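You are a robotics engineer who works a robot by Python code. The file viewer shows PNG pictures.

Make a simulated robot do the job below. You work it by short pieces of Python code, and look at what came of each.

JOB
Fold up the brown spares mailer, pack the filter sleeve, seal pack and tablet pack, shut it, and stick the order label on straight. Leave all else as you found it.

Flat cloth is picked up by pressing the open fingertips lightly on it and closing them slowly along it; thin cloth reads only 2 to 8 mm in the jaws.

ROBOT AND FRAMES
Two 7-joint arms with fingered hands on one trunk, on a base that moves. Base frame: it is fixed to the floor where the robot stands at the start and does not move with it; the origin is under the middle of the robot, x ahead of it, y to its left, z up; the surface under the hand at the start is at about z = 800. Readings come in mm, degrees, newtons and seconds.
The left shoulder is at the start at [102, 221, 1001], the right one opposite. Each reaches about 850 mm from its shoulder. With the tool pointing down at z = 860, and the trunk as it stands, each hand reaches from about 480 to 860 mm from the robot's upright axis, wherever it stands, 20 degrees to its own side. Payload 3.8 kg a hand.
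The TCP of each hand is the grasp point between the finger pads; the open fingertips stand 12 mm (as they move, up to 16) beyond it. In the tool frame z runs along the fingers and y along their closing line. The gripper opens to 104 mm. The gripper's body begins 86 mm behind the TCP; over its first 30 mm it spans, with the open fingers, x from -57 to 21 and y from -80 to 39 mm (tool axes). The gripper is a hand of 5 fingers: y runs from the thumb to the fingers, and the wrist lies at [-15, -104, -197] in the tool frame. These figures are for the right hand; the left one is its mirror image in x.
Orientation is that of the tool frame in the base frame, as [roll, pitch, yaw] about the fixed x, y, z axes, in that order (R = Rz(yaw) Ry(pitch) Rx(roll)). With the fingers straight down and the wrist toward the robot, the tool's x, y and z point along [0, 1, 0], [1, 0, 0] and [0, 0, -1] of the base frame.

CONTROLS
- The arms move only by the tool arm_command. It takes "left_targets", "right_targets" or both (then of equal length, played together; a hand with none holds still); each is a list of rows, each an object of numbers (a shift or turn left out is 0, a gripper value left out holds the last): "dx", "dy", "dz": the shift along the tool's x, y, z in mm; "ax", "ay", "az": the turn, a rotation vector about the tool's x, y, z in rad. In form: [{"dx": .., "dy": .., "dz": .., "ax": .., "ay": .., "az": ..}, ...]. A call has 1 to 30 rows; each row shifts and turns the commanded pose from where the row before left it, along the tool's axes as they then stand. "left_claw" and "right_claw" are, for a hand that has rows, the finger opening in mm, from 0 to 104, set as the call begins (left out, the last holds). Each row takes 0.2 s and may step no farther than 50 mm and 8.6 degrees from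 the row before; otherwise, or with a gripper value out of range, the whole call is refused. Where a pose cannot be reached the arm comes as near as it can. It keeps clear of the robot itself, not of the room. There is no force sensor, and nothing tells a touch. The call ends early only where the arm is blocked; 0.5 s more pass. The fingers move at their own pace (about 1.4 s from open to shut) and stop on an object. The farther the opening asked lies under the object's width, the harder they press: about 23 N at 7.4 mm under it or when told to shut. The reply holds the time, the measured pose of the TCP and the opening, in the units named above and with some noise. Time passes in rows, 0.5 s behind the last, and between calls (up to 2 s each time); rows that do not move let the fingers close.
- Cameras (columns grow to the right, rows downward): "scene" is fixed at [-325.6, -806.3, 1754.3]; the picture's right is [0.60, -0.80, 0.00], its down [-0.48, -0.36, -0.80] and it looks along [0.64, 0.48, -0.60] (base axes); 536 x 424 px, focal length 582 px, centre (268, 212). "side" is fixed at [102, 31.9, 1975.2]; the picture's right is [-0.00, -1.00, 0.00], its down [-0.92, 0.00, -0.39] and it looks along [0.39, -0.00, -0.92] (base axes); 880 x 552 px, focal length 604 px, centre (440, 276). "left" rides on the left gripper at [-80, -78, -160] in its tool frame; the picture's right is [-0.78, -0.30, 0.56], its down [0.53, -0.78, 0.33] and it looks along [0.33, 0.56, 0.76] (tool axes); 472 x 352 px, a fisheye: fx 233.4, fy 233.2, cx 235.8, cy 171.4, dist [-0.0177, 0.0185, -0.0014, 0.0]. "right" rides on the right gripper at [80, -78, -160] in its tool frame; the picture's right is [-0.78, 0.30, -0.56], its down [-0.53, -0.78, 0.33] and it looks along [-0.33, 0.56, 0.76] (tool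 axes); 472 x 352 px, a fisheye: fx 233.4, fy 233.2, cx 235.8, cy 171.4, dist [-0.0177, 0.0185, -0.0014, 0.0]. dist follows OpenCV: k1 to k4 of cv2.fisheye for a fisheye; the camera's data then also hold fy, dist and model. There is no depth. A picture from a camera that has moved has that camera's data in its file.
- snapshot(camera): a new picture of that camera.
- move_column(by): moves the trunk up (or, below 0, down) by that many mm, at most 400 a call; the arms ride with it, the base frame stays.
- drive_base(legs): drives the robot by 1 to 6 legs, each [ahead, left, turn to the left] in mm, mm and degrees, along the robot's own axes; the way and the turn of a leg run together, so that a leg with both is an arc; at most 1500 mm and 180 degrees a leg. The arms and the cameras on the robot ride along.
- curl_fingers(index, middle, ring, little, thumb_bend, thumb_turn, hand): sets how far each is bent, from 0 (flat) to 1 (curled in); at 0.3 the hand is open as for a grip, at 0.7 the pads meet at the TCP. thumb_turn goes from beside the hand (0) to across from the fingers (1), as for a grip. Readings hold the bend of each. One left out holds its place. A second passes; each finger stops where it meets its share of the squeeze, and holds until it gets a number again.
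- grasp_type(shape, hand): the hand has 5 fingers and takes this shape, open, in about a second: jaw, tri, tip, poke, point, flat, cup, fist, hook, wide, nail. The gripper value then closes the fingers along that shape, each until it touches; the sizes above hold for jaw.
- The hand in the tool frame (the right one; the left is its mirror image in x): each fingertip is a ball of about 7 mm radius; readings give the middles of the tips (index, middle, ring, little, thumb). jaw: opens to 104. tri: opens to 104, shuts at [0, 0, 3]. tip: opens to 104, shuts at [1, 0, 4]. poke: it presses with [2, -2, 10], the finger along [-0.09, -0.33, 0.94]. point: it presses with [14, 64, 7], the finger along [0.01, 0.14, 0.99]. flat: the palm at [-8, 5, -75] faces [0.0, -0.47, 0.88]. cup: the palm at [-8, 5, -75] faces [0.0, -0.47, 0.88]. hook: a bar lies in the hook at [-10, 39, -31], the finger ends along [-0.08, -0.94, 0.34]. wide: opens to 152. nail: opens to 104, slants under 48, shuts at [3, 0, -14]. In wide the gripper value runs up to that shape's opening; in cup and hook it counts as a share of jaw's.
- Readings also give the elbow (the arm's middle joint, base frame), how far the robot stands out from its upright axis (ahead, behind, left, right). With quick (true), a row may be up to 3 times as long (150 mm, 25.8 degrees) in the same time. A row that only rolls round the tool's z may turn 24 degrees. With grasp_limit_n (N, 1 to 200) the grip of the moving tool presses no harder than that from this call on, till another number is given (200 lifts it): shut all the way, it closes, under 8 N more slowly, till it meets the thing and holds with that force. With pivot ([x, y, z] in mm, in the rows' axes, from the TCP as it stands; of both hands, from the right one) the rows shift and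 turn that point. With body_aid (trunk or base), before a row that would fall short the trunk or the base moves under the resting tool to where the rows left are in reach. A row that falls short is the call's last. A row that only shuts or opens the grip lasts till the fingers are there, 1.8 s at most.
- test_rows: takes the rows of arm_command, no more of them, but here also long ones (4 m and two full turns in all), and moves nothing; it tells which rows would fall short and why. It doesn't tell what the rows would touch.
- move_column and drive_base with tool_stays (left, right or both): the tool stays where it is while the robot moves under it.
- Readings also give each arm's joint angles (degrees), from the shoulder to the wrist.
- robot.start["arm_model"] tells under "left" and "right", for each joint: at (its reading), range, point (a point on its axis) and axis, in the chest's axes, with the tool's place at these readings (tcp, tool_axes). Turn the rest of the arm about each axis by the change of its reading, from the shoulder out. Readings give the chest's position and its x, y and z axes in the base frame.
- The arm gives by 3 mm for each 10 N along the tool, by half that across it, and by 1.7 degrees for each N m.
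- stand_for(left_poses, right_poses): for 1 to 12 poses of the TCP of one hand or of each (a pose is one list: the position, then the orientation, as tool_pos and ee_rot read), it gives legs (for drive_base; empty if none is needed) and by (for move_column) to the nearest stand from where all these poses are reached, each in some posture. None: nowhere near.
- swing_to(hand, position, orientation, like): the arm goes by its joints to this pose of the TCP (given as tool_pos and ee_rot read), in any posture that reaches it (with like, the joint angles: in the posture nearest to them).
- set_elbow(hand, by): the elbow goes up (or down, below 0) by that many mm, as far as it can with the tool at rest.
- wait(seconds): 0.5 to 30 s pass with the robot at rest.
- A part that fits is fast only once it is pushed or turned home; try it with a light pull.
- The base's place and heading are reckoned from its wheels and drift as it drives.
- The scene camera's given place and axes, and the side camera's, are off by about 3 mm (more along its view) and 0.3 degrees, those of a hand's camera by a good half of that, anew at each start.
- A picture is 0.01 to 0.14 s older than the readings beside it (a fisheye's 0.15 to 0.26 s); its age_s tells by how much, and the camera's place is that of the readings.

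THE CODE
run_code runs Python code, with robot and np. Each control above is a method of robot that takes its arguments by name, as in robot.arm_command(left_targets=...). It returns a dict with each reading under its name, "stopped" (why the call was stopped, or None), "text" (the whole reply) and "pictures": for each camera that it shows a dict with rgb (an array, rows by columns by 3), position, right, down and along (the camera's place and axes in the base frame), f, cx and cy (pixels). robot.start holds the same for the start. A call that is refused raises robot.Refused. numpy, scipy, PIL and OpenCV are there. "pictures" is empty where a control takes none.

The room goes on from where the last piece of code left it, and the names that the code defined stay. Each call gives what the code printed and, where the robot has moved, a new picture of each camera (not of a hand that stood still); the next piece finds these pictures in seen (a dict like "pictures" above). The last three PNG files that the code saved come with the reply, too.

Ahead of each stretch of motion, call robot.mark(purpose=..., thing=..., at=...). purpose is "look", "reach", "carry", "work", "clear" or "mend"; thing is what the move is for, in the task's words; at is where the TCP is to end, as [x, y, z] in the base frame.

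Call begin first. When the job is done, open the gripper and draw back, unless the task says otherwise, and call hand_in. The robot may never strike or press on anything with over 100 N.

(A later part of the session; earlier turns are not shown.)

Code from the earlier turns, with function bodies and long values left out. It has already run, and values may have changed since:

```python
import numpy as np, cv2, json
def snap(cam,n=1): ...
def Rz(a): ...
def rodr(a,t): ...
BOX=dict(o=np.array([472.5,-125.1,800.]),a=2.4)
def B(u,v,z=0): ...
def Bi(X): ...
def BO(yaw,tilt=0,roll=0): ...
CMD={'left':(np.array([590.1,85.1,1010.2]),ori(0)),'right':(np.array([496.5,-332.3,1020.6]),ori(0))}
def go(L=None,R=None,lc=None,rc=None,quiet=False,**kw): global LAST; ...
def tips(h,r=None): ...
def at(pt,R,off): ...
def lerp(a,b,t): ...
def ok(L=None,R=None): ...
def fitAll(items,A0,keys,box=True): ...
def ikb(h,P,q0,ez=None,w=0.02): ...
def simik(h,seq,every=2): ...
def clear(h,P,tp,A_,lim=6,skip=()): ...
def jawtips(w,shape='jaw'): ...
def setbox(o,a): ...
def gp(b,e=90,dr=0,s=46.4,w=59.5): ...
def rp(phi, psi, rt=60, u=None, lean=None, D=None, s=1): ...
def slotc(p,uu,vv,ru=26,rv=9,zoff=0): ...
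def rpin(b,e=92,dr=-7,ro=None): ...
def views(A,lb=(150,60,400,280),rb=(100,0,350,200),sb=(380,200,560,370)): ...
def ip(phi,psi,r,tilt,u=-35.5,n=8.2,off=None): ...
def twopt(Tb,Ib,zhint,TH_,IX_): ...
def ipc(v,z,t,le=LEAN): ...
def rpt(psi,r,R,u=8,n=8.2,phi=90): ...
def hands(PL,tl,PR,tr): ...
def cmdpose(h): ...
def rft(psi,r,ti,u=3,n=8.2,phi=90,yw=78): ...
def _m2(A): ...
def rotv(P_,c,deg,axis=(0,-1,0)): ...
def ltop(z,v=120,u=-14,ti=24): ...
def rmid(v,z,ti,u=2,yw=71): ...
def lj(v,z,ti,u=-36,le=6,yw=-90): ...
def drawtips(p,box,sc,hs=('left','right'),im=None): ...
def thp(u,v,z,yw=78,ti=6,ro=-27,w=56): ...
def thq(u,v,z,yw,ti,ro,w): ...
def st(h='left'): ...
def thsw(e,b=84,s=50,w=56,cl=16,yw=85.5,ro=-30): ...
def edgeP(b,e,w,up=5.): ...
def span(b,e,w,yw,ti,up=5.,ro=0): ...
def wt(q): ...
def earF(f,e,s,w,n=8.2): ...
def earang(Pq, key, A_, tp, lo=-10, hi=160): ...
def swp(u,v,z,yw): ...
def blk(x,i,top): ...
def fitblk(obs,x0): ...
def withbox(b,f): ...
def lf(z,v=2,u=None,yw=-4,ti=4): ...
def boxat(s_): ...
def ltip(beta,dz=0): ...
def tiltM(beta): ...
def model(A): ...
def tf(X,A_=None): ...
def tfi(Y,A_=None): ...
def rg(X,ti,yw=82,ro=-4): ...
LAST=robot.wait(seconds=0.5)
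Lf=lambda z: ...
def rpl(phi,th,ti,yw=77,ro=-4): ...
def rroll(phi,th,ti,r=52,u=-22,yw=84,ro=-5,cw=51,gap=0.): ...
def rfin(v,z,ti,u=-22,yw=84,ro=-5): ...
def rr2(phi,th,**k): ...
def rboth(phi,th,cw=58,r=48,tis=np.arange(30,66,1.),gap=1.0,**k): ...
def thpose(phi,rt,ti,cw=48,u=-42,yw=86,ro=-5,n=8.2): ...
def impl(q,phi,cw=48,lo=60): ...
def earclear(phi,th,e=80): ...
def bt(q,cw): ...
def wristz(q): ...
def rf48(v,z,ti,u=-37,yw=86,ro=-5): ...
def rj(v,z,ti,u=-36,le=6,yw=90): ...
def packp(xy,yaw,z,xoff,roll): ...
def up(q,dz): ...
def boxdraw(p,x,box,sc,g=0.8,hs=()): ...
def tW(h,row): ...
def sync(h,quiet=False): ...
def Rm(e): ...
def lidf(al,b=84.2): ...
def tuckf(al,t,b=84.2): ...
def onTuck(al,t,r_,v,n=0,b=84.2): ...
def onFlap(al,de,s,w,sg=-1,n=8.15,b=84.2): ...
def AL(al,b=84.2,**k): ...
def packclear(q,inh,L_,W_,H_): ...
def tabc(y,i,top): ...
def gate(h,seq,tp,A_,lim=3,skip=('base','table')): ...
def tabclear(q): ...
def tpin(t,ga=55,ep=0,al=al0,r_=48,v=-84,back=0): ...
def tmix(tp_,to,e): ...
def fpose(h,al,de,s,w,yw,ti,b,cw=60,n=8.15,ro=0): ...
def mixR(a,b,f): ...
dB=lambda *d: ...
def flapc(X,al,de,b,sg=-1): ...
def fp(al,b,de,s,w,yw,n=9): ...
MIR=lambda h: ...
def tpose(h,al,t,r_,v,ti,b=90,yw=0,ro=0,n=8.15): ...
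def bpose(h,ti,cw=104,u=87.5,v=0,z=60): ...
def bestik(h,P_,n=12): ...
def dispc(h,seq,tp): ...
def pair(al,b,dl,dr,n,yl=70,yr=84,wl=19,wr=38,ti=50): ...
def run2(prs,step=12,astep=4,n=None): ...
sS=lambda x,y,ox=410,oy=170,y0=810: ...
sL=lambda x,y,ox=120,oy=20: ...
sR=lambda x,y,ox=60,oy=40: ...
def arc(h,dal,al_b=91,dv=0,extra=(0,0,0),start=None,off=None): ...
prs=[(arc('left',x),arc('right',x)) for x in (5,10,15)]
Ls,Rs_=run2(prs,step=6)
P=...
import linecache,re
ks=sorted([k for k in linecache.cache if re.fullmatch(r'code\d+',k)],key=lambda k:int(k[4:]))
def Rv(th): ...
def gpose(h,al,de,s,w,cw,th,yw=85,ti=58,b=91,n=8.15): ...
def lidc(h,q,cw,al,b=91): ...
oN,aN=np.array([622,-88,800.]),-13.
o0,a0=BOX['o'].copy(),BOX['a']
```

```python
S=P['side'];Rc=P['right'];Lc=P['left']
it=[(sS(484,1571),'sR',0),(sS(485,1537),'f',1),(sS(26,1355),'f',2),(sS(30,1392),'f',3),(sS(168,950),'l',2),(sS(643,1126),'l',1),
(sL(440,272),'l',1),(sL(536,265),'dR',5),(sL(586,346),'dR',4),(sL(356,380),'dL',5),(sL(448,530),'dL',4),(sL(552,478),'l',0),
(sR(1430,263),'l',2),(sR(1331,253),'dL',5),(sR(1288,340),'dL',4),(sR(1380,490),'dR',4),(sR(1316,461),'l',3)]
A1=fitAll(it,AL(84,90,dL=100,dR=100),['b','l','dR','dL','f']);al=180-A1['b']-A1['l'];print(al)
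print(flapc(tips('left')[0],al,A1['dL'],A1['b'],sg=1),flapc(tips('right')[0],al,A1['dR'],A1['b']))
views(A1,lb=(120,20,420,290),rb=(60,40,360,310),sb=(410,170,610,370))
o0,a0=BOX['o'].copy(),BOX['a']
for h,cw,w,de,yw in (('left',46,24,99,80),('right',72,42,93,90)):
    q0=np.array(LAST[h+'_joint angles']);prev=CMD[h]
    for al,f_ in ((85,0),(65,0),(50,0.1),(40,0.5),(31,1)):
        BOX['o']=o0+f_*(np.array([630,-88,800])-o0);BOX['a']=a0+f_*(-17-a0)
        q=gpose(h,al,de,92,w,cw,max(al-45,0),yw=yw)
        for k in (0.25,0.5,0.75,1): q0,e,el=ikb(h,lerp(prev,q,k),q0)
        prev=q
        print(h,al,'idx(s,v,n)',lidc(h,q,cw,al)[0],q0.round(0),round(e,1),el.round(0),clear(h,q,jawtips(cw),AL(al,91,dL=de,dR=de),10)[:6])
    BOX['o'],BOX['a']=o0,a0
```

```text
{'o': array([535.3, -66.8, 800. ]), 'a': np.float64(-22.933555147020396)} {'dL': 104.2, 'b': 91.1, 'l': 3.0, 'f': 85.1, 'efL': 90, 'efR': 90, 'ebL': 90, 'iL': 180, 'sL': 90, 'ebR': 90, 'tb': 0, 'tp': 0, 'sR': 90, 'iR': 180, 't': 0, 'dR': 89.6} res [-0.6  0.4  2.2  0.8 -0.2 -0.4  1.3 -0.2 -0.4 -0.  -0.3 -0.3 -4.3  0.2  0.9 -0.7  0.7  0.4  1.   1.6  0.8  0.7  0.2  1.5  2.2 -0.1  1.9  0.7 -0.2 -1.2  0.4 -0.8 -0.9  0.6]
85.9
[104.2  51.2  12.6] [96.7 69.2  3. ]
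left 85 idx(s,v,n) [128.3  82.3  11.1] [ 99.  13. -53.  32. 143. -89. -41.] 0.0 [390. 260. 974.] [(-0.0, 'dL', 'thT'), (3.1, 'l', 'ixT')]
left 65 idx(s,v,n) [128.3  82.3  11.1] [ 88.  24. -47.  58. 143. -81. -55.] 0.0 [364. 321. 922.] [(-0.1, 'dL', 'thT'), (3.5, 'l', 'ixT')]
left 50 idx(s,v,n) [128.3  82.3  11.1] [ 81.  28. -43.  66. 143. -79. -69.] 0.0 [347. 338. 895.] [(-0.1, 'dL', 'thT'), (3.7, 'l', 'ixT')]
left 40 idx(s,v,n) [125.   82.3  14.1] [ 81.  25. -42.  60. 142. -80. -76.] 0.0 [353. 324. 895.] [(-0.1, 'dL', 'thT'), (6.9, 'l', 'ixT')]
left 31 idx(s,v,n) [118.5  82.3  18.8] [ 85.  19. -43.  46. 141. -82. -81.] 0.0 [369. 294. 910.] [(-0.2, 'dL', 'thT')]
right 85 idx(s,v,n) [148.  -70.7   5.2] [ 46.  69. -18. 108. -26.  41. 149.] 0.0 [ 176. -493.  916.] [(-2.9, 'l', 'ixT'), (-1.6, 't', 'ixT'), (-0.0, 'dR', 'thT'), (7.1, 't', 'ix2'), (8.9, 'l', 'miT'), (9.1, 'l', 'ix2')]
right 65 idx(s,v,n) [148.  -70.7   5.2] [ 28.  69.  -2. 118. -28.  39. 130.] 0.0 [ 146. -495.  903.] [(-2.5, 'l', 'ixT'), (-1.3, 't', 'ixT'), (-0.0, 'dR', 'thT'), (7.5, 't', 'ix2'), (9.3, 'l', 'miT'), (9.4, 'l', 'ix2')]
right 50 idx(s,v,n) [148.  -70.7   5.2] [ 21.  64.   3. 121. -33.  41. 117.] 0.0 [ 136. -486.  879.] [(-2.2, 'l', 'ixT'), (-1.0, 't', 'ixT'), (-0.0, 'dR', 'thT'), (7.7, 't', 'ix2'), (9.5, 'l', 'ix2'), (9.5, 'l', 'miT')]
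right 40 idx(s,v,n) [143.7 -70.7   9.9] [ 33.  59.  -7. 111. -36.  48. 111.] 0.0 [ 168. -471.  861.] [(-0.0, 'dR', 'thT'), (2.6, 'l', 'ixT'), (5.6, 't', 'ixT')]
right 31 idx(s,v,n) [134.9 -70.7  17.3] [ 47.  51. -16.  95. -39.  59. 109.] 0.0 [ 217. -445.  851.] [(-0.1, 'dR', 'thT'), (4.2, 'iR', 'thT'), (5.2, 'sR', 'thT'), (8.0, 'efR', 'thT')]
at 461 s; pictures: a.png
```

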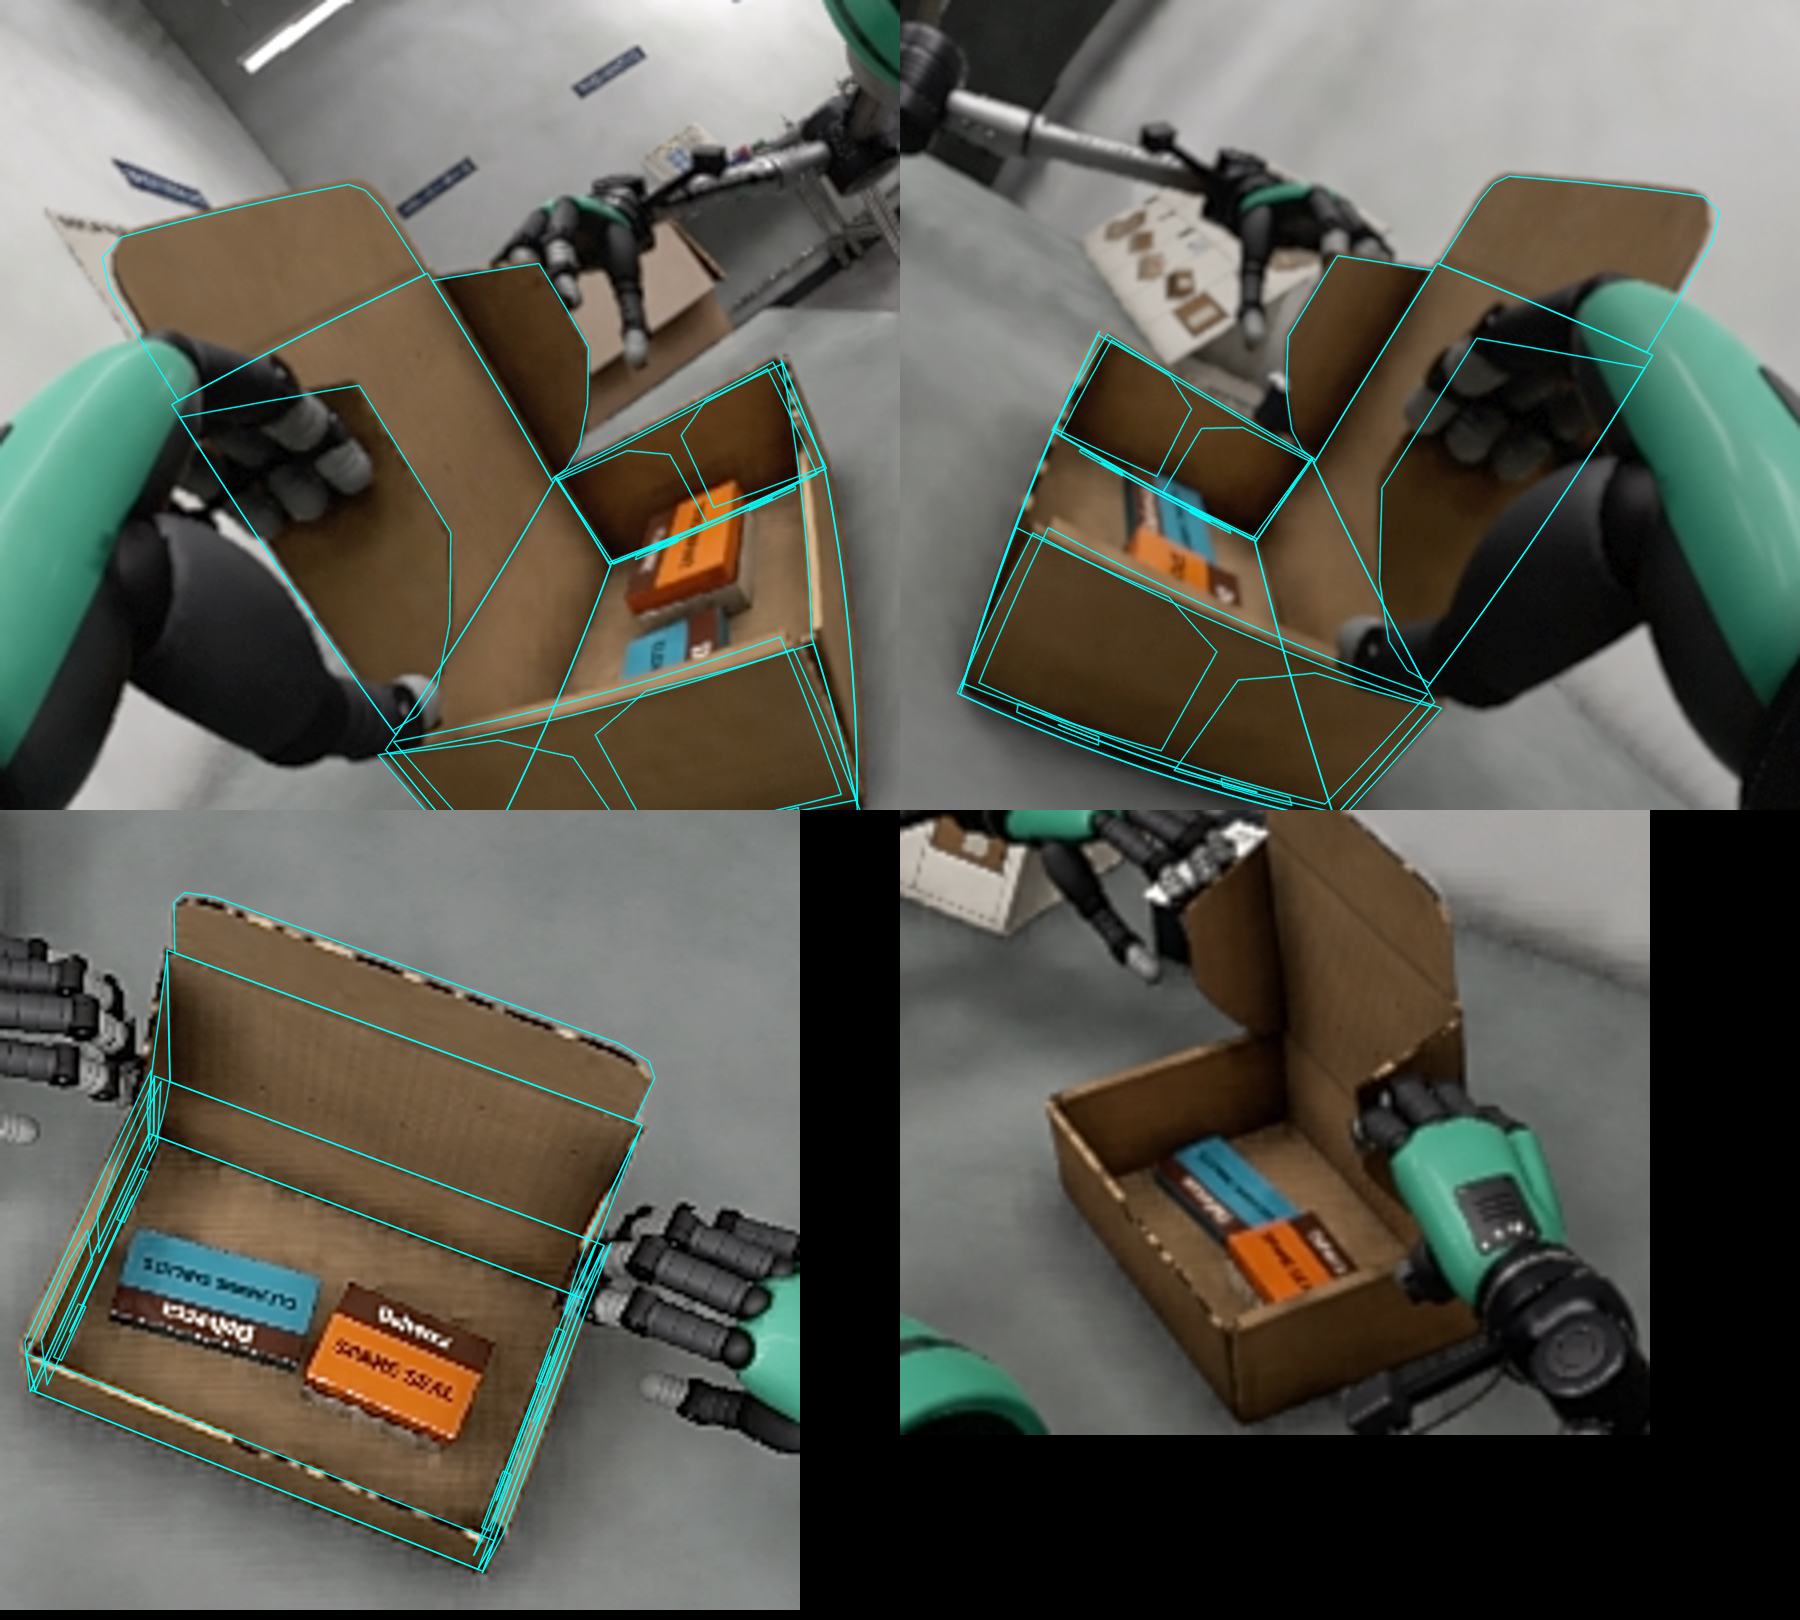

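```python
A=AL(86,91,dL=75,dR=52,f=85.2)
CL,CR=43,77;YL,YR=78,90;WL,WR=24,42
def gp(al,dl,dr,n=8.15,b=91,s=92,th=None):
    th=max(al-45,0) if th is None else th
    return gpose('left',al,dl,s,WL,CL,th,yw=YL,b=b,n=n),gpose('right',al,dr,s,WR,CR,th,yw=YR,b=b,n=n)
gL,gR=gp(86,100,95,7.5);print(lidc('left',gL,CL,86)[0],lidc('right',gR,CR,86)[0])
pL,pR=gp(86,74,50,15);print(lidc('left',pL,CL,86)[0],lidc('right',pR,CR,86)[0])
c=CMD['left'];Lw=[(c[0]+dB(3,24,2),c[1]),(c[0]+dB(14,46,14),mixR(c[1],pL[1],0.3)),(pL[0]+dB(-4,44,0),mixR(c[1],pL[1],0.85)),(pL[0]+dB(3,20,0),pL[1]),pL]
c=CMD['right'];Rw=[(c[0]+dB(6,-32,2),c[1]),(c[0]+dB(22,-62,18),mixR(c[1],pR[1],0.3)),(pR[0]+dB(-2,-44,0),mixR(c[1],pR[1],0.85)),(pR[0]+dB(3,-18,0),pR[1]),pR]
Ll,Rr=run2(list(zip(Lw,Rw)),step=19);print(len(Ll))
for i,(a,b_) in enumerate(zip(Ll,Rr)):
    f_=min(1,(i+1)/3)
    print(i,clear('left',a,jawtips(60+(CL-60)*f_),A,12)[:2],'|',clear('right',b_,jawtips(60+(CR-60)*f_),A,12)[:2])
print(ok(Ll,Rr),dispc('left',Ll,jawtips(60)));simik('left',Ll,3);simik('right',Rr,3)
```

```text
[125.9  82.8  10. ] [151.  -65.9   8.1]
[125.9 100.6  16. ] [ 151.  -100.6   28. ]
11
0 [(-7.5, 'dL', 'ixT'), (-1.8, 'dL', 'ix2')] | [(-8.0, 'dR', 'riT'), (-7.1, 'dR', 'mi2')]
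1 [(2.1, 'dL', 'ixT'), (8.7, 'dL', 'ix2')] | [(-9.0, 'dR', 'miT'), (-7.3, 'dR', 'mi2')]
2 [] | [(-3.7, 'dR', 'ixT'), (0.4, 'dR', 'miT')]
3 [] | []
4 [] | []
5 [] | []
6 [] | []
7 [] | []
8 [] | []
9 [(11.0, 'dL', 'ixT'), (11.0, 'l', 'ixT')] | []
10 [(7.3, 'dL', 'thT'), (7.9, 'l', 'ixT')] | [(8.4, 'dR', 'thT')]
left hand would fall short: row 8 (row 8: the arm is stretched; short by 11.0 mm and 4.0 degrees; another posture of the arm reaches the last pose; with body_aid the robot looks for a place from which the rows are in reach)
left 
False 106
0 [ 81.  37. -44.  73. 140. -72. -70.] 0.0 [328. 378. 906.]
3 [ 88.  33. -46.  58. 141. -82. -65.] 0.0 [348. 360. 930.]
6 [ 107.   10.  -52.   12.  139. -100.  -56.] 0.6 [ 393.  249. 1010.]
9 [106.   6. -54.  11. 140. -97. -46.] 4.1 [ 394.  227. 1008.]
10 [104.   9. -53.  20. 141. -94. -44.] 0.0 [393. 241. 995.]
0 [ -8.  67.  34. 125. -37.  42. 118.] 0.0 [  78. -498.  904.]
3 [ -8.  66.  38. 117. -32.  52. 122.] 0.0 [  76. -497.  902.]
6 [ -4.  88.  25. 104.  -1.  50. 122.] 0.0 [ 127. -515.  996.]
9 [-18. 103.  29. 101.  23.  49. 114.] 0.0 [ 168. -504. 1050.]
10 [-19. 104.  30. 102.  25.  47. 113.] 0.0 [ 173. -502. 1054.]
at 461 s; pictures: scene, side
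```

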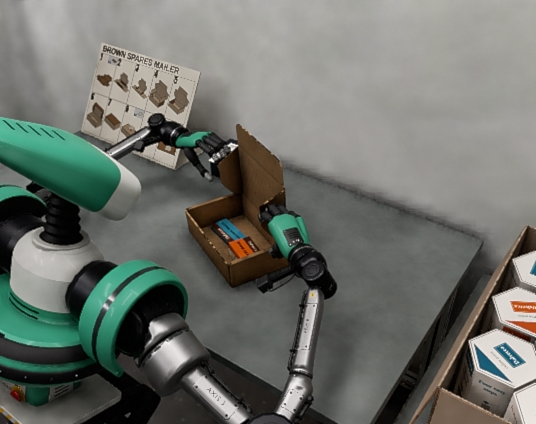

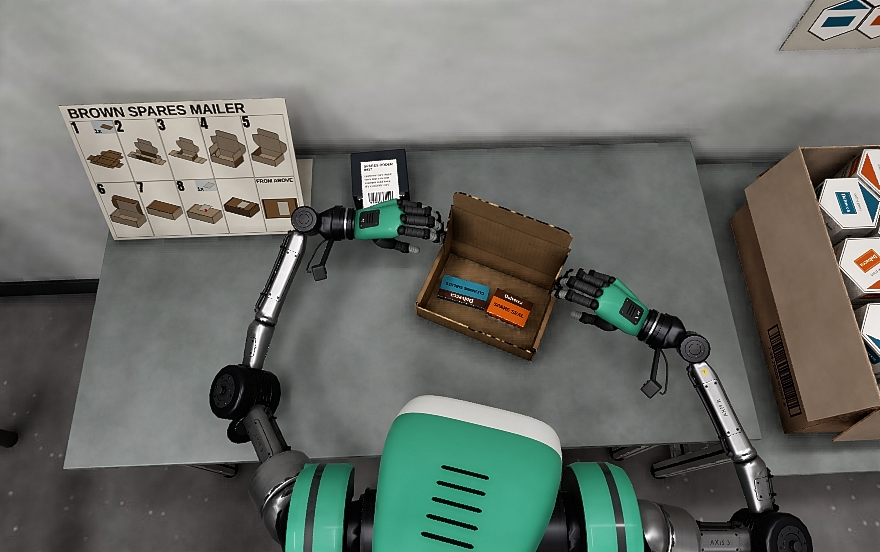

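```python
CL,CR=44,77;YL,YR=64,90;WL,WR=24,42
def gp(al,dl,dr,n=8.15,b=91,s=92):
    return gpose('left',al,dl,s,WL,CL,max(al-58,-8),yw=YL,b=b,n=n),gpose('right',al,dr,s,WR,CR,max(al-45,0),yw=YR,b=b,n=n)
gL,gR=gp(86,100,95,7.5);print(lidc('left',gL,CL,86)[0],lidc('right',gR,CR,86)[0],clear('left',gL,jawtips(CL),AL(86,91,dL=100),12))
pL,pR=gp(86,74,50,15);print(lidc('left',pL,CL,86)[0],lidc('right',pR,CR,86)[0])
c=CMD['left'];Lw=[(c[0]+dB(0,22,0),c[1]),(c[0]+dB(8,42,10),mixR(c[1],pL[1],0.3)),(pL[0]+dB(-4,40,0),mixR(c[1],pL[1],0.85)),(pL[0]+dB(3,20,0),pL[1]),pL]
c=CMD['right'];Rw=[(c[0]+dB(2,-34,0),c[1]),(c[0]+dB(14,-64,12),mixR(c[1],pR[1],0.25)),(pR[0]+dB(-2,-44,0),mixR(c[1],pR[1],0.85)),(pR[0]+dB(3,-18,0),pR[1]),pR]
Ll,Rr=run2(list(zip(Lw,Rw)),step=18);print(len(Ll))
for i,(a,b_) in enumerate(zip(Ll,Rr)):
    f_=min(1,(i+1)/3)
    print(i,clear('left',a,jawtips(60+(CL-60)*f_),A,14)[:2],'|',clear('right',b_,jawtips(60+(CR-60)*f_),A,14)[:2])
print(ok(Ll,Rr),dispc('left',Ll,jawtips(60)));simik('left',Ll,3)
```

```text
[129.4  83.4   8.7] [151.  -65.9   8.1] [(-0.7, 'dL', 'thT'), (0.6, 'l', 'ixT'), (3.4, 't', 'ix2'), (4.2, 't', 'ix1'), (4.9, 'l', 'ix2'), (5.4, 't', 'ixT'), (10.2, 'dL', 'ix2'), (10.2, 'l', 'ix1')]
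[129.4 101.2  14.7] [ 151.  -100.6   28. ]
12
0 [(-7.6, 'dL', 'ixT'), (-3.8, 'dL', 'ix2')] | [(-8.6, 'dR', 'riT'), (-6.3, 'dR', 'ri2')]
1 [(-2.1, 'dL', 'ixT'), (4.6, 'dL', 'ix2')] | [(-8.8, 'dR', 'mi2'), (-8.8, 'dR', 'miT')]
2 [(8.7, 'dL', 'ixT')] | [(-5.7, 'dR', 'miT'), (3.3, 'dR', 'ixT')]
3 [] | [(9.0, 'dR', 'ixT')]
4 [] | []
5 [] | []
6 [] | []
7 [] | []
8 [] | []
9 [(12.7, 'dL', 'ixT'), (12.7, 'l', 'ixT')] | []
10 [(9.8, 'dL', 'ixT'), (9.8, 'l', 'ixT')] | []
11 [(6.6, 'l', 'ixT'), (7.3, 'dL', 'thT')] | [(8.4, 'dR', 'thT')]
True 113
0 [ 80.  37. -44.  74. 140. -72. -70.] 0.0 [327. 379. 905.]
3 [ 84.  37. -44.  67. 140. -76. -66.] 0.0 [333. 377. 917.]
6 [ 92.  30. -49.  56. 138. -77. -55.] 0.0 [358. 349. 947.]
9 [ 95.  27. -52.  55. 137. -72. -45.] 0.0 [368. 332. 955.]
11 [ 94.  28. -53.  60. 136. -68. -42.] 0.0 [366. 335. 950.]
at 461 s; pictures: scene, side
```

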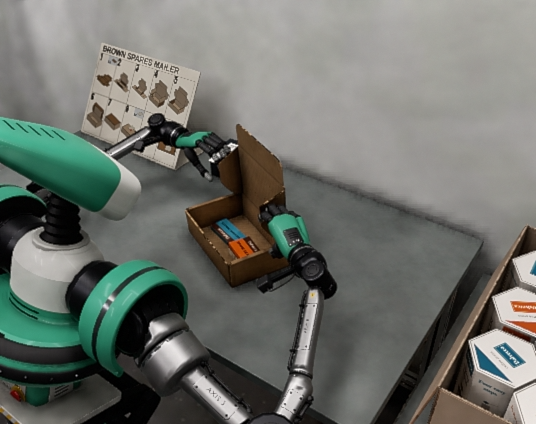

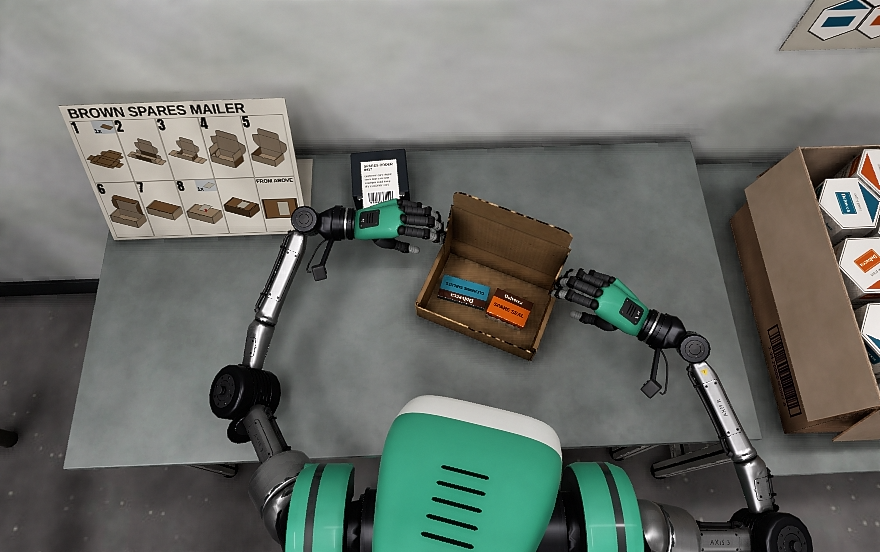

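```python
Ll,Rr=run2(list(zip(Lw[:4],Rw[:4])),step=18)
if ok(Ll,Rr):
    robot.mark(purpose='mend',thing='dust flaps and lid of the brown spares mailer (fingertips slid; new grip)',at=[float(x) for x in pL[0]])
    r=go(Ll,Rr,lc=CL,rc=CR);st('left');st('right')
    P={c:snap(c,2) for c in ['left','right','side','scene']}
    views(A,lb=(150,40,450,330),rb=(30,40,330,330),sb=(410,170,610,370))
```

```text
t 464.1 stopped: None
  left box [ 72.9 138.4 185. ] err [-1.2 -1.7  0.2] rot err [ 0.2 -0.  -0.1] w 43.3 q [ 95  27 -52  56 136 -71 -43] elb [368 333 954]
  right box [  77.5 -144.2  192.3] err [-0.4  1.6 -2.1] rot err [ 0.  -0.1 -0.1] w 75.5 q [-10 105  19 101  27  51 111] elb [ 164 -500 1062]
left idx [ 85.6 119.  204. ] mid [ 99.6 126.3 196.1] ring [112.9 135.7 192.7] th [ 55.2 150.1 164.2] bend [0.53, 0.53, 0.53, 0.53, 0.54, 1.0]
right idx [  96.7 -116.5  224.1] mid [ 109.3 -117.2  212.2] ring [ 123.3 -120.   204.2] th [  50.7 -165.6  161.7] bend [0.4, 0.41, 0.4, 0.41, 0.41, 0.99]
at 464 s; pictures: scene, right, left, side, a.png
```

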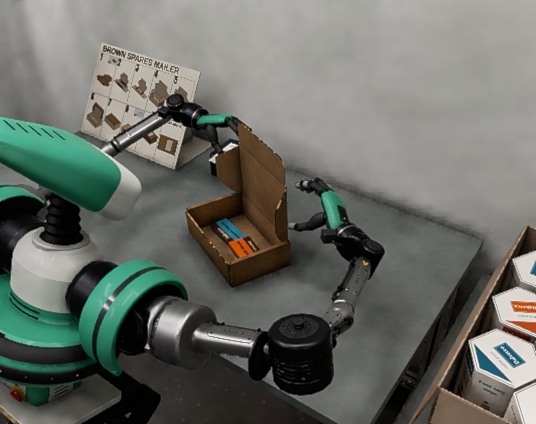

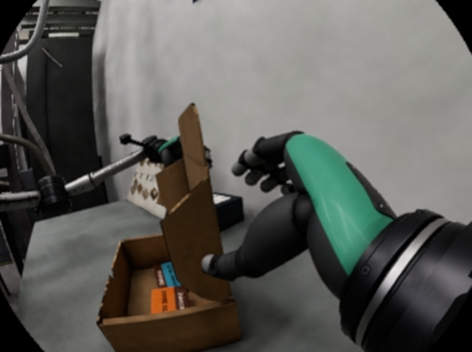

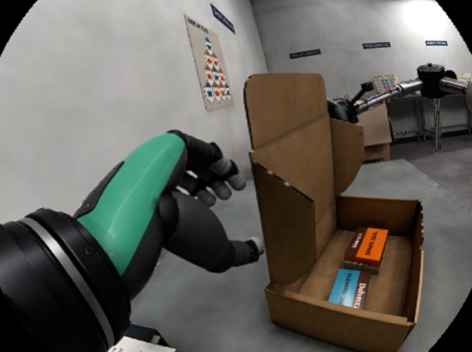

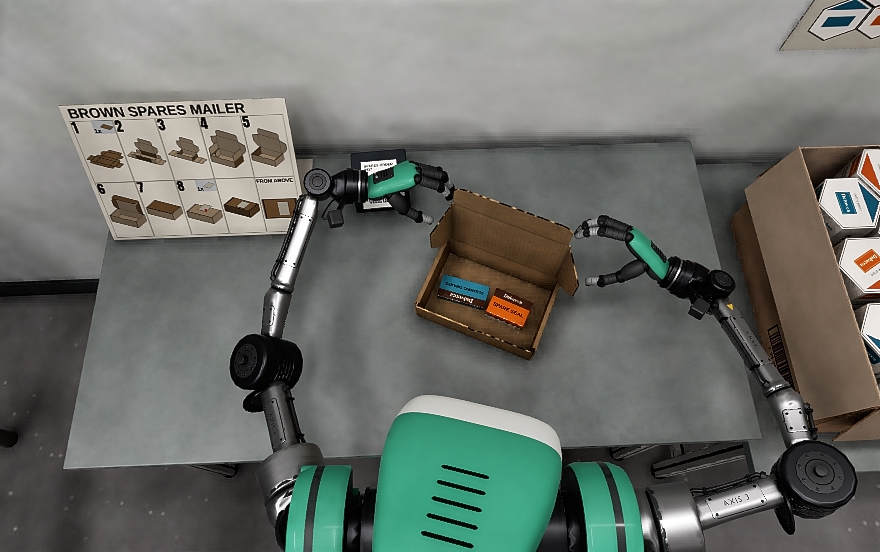

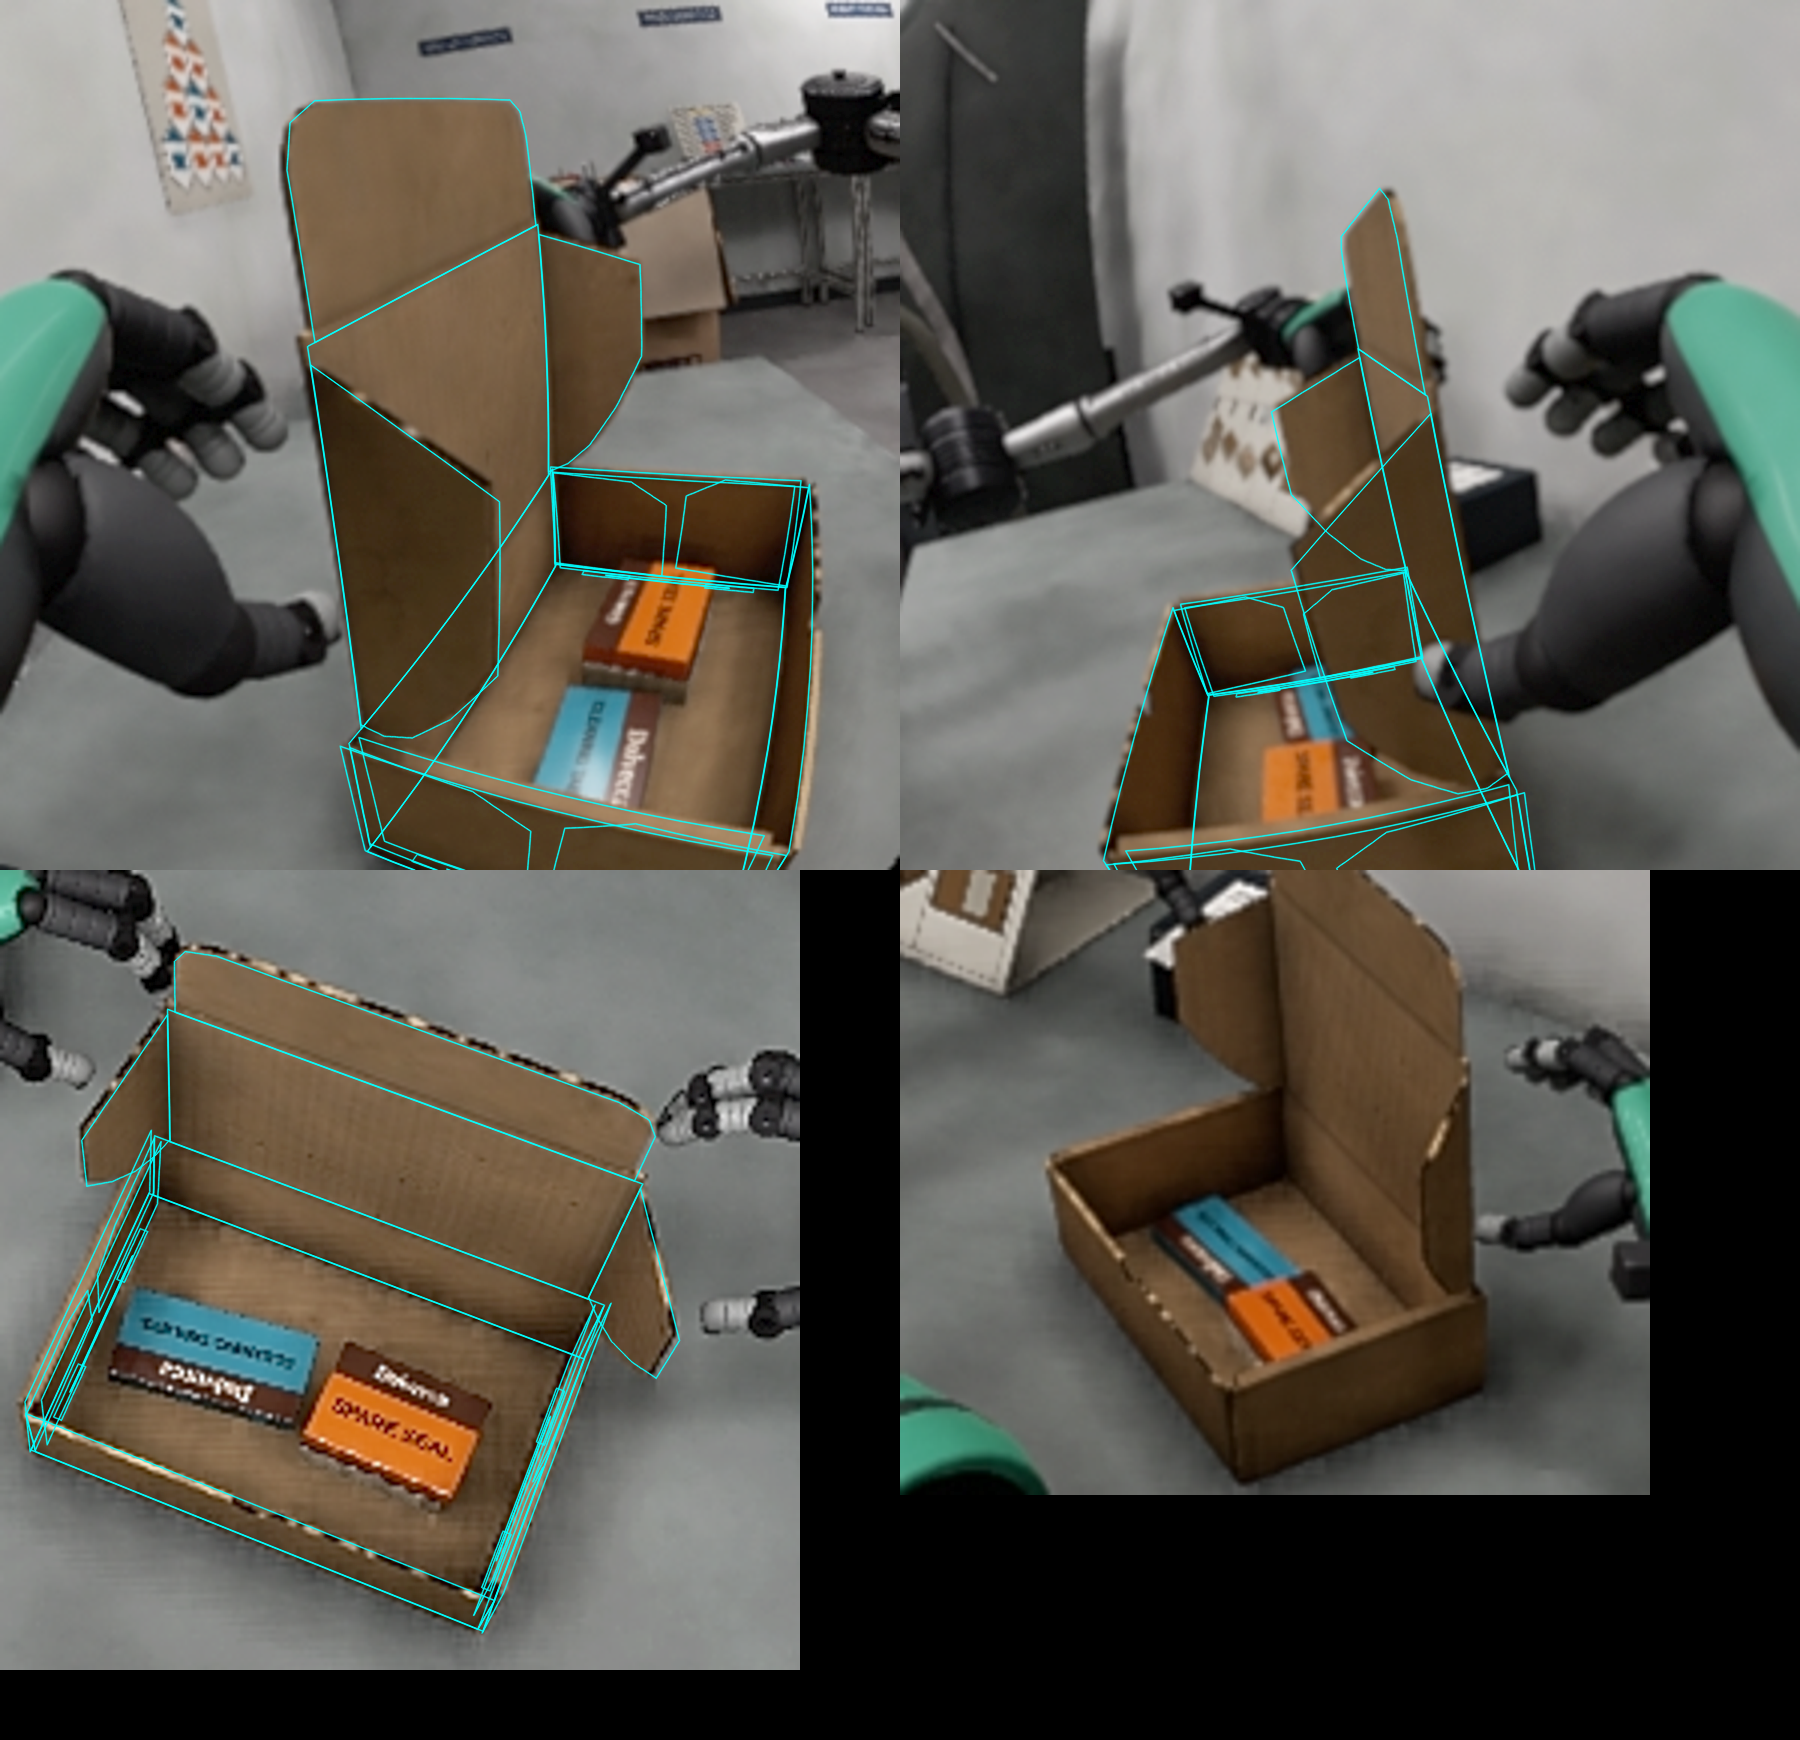

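```python
sync('left');sync('right')
pr=[gp(86.5,74,50,14),gp(86.5,75,54,8.15),gp(86.5,83,68,7.8),gp(86,92,82,7.4),gp(85,100,95,7,s=91.5),gp(78,100,95,7,s=90.5),gp(70,100,95,7,s=89.5)]
Ll,Rr=run2(pr,step=9);print(len(Ll))
if ok(Ll,Rr):
    robot.mark(purpose='work',thing='dust flaps and lid of the brown spares mailer',at=[float(x) for x in gp(35,100,95,7,s=89)[0][0]])
    r=go(Ll,Rr);st('left');st('right')
    P={c:snap(c,2) for c in ['left','right','side','scene']}
    views(AL(70,91,dL=100,dR=95),lb=(150,40,450,330),rb=(30,40,330,330),sb=(410,170,610,370))
```

```text
left sync [-0.1 -0.3  0.1] [-0.  0.  0.] meas-c [-1.1 -1.4  0.1]
right sync [-0.  -0.  -0.2] [ 0.  0. -0.] meas-c [-0.4  1.6 -1.9]
12
t 467.0 stopped: None
  left box [ 35.  102.9 175.4] err [0.1 0.8 1.3] rot err [ 0.3 -0.1  0.4] w 41.5 q [ 82  36 -47  80 139 -58 -55] elb [335 372 909]
  right box [ 23.5 -90.8 178.8] err [-0.2  1.7 -1.1] rot err [ 0.1  0.2 -0.2] w 78.3 q [-12 100  24 115  26  38  92] elb [ 159 -508 1042]
left idx [ 42.2  83.5 197.1] mid [ 56.2  92.5 192.5] ring [ 68.6 103.9 188. ] th [ 25.1 114.4 153.1] bend [0.53, 0.55, 0.58, 0.58, 0.54, 1.0]
right idx [ 33.4 -63.1 214.5] mid [ 48.8 -63.7 206.6] ring [ 64.4 -66.6 202.6] th [   5.  -111.1  142.6] bend [0.4, 0.41, 0.4, 0.41, 0.39, 0.98]
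at 467 s; pictures: scene, right, left, side, a.png
```

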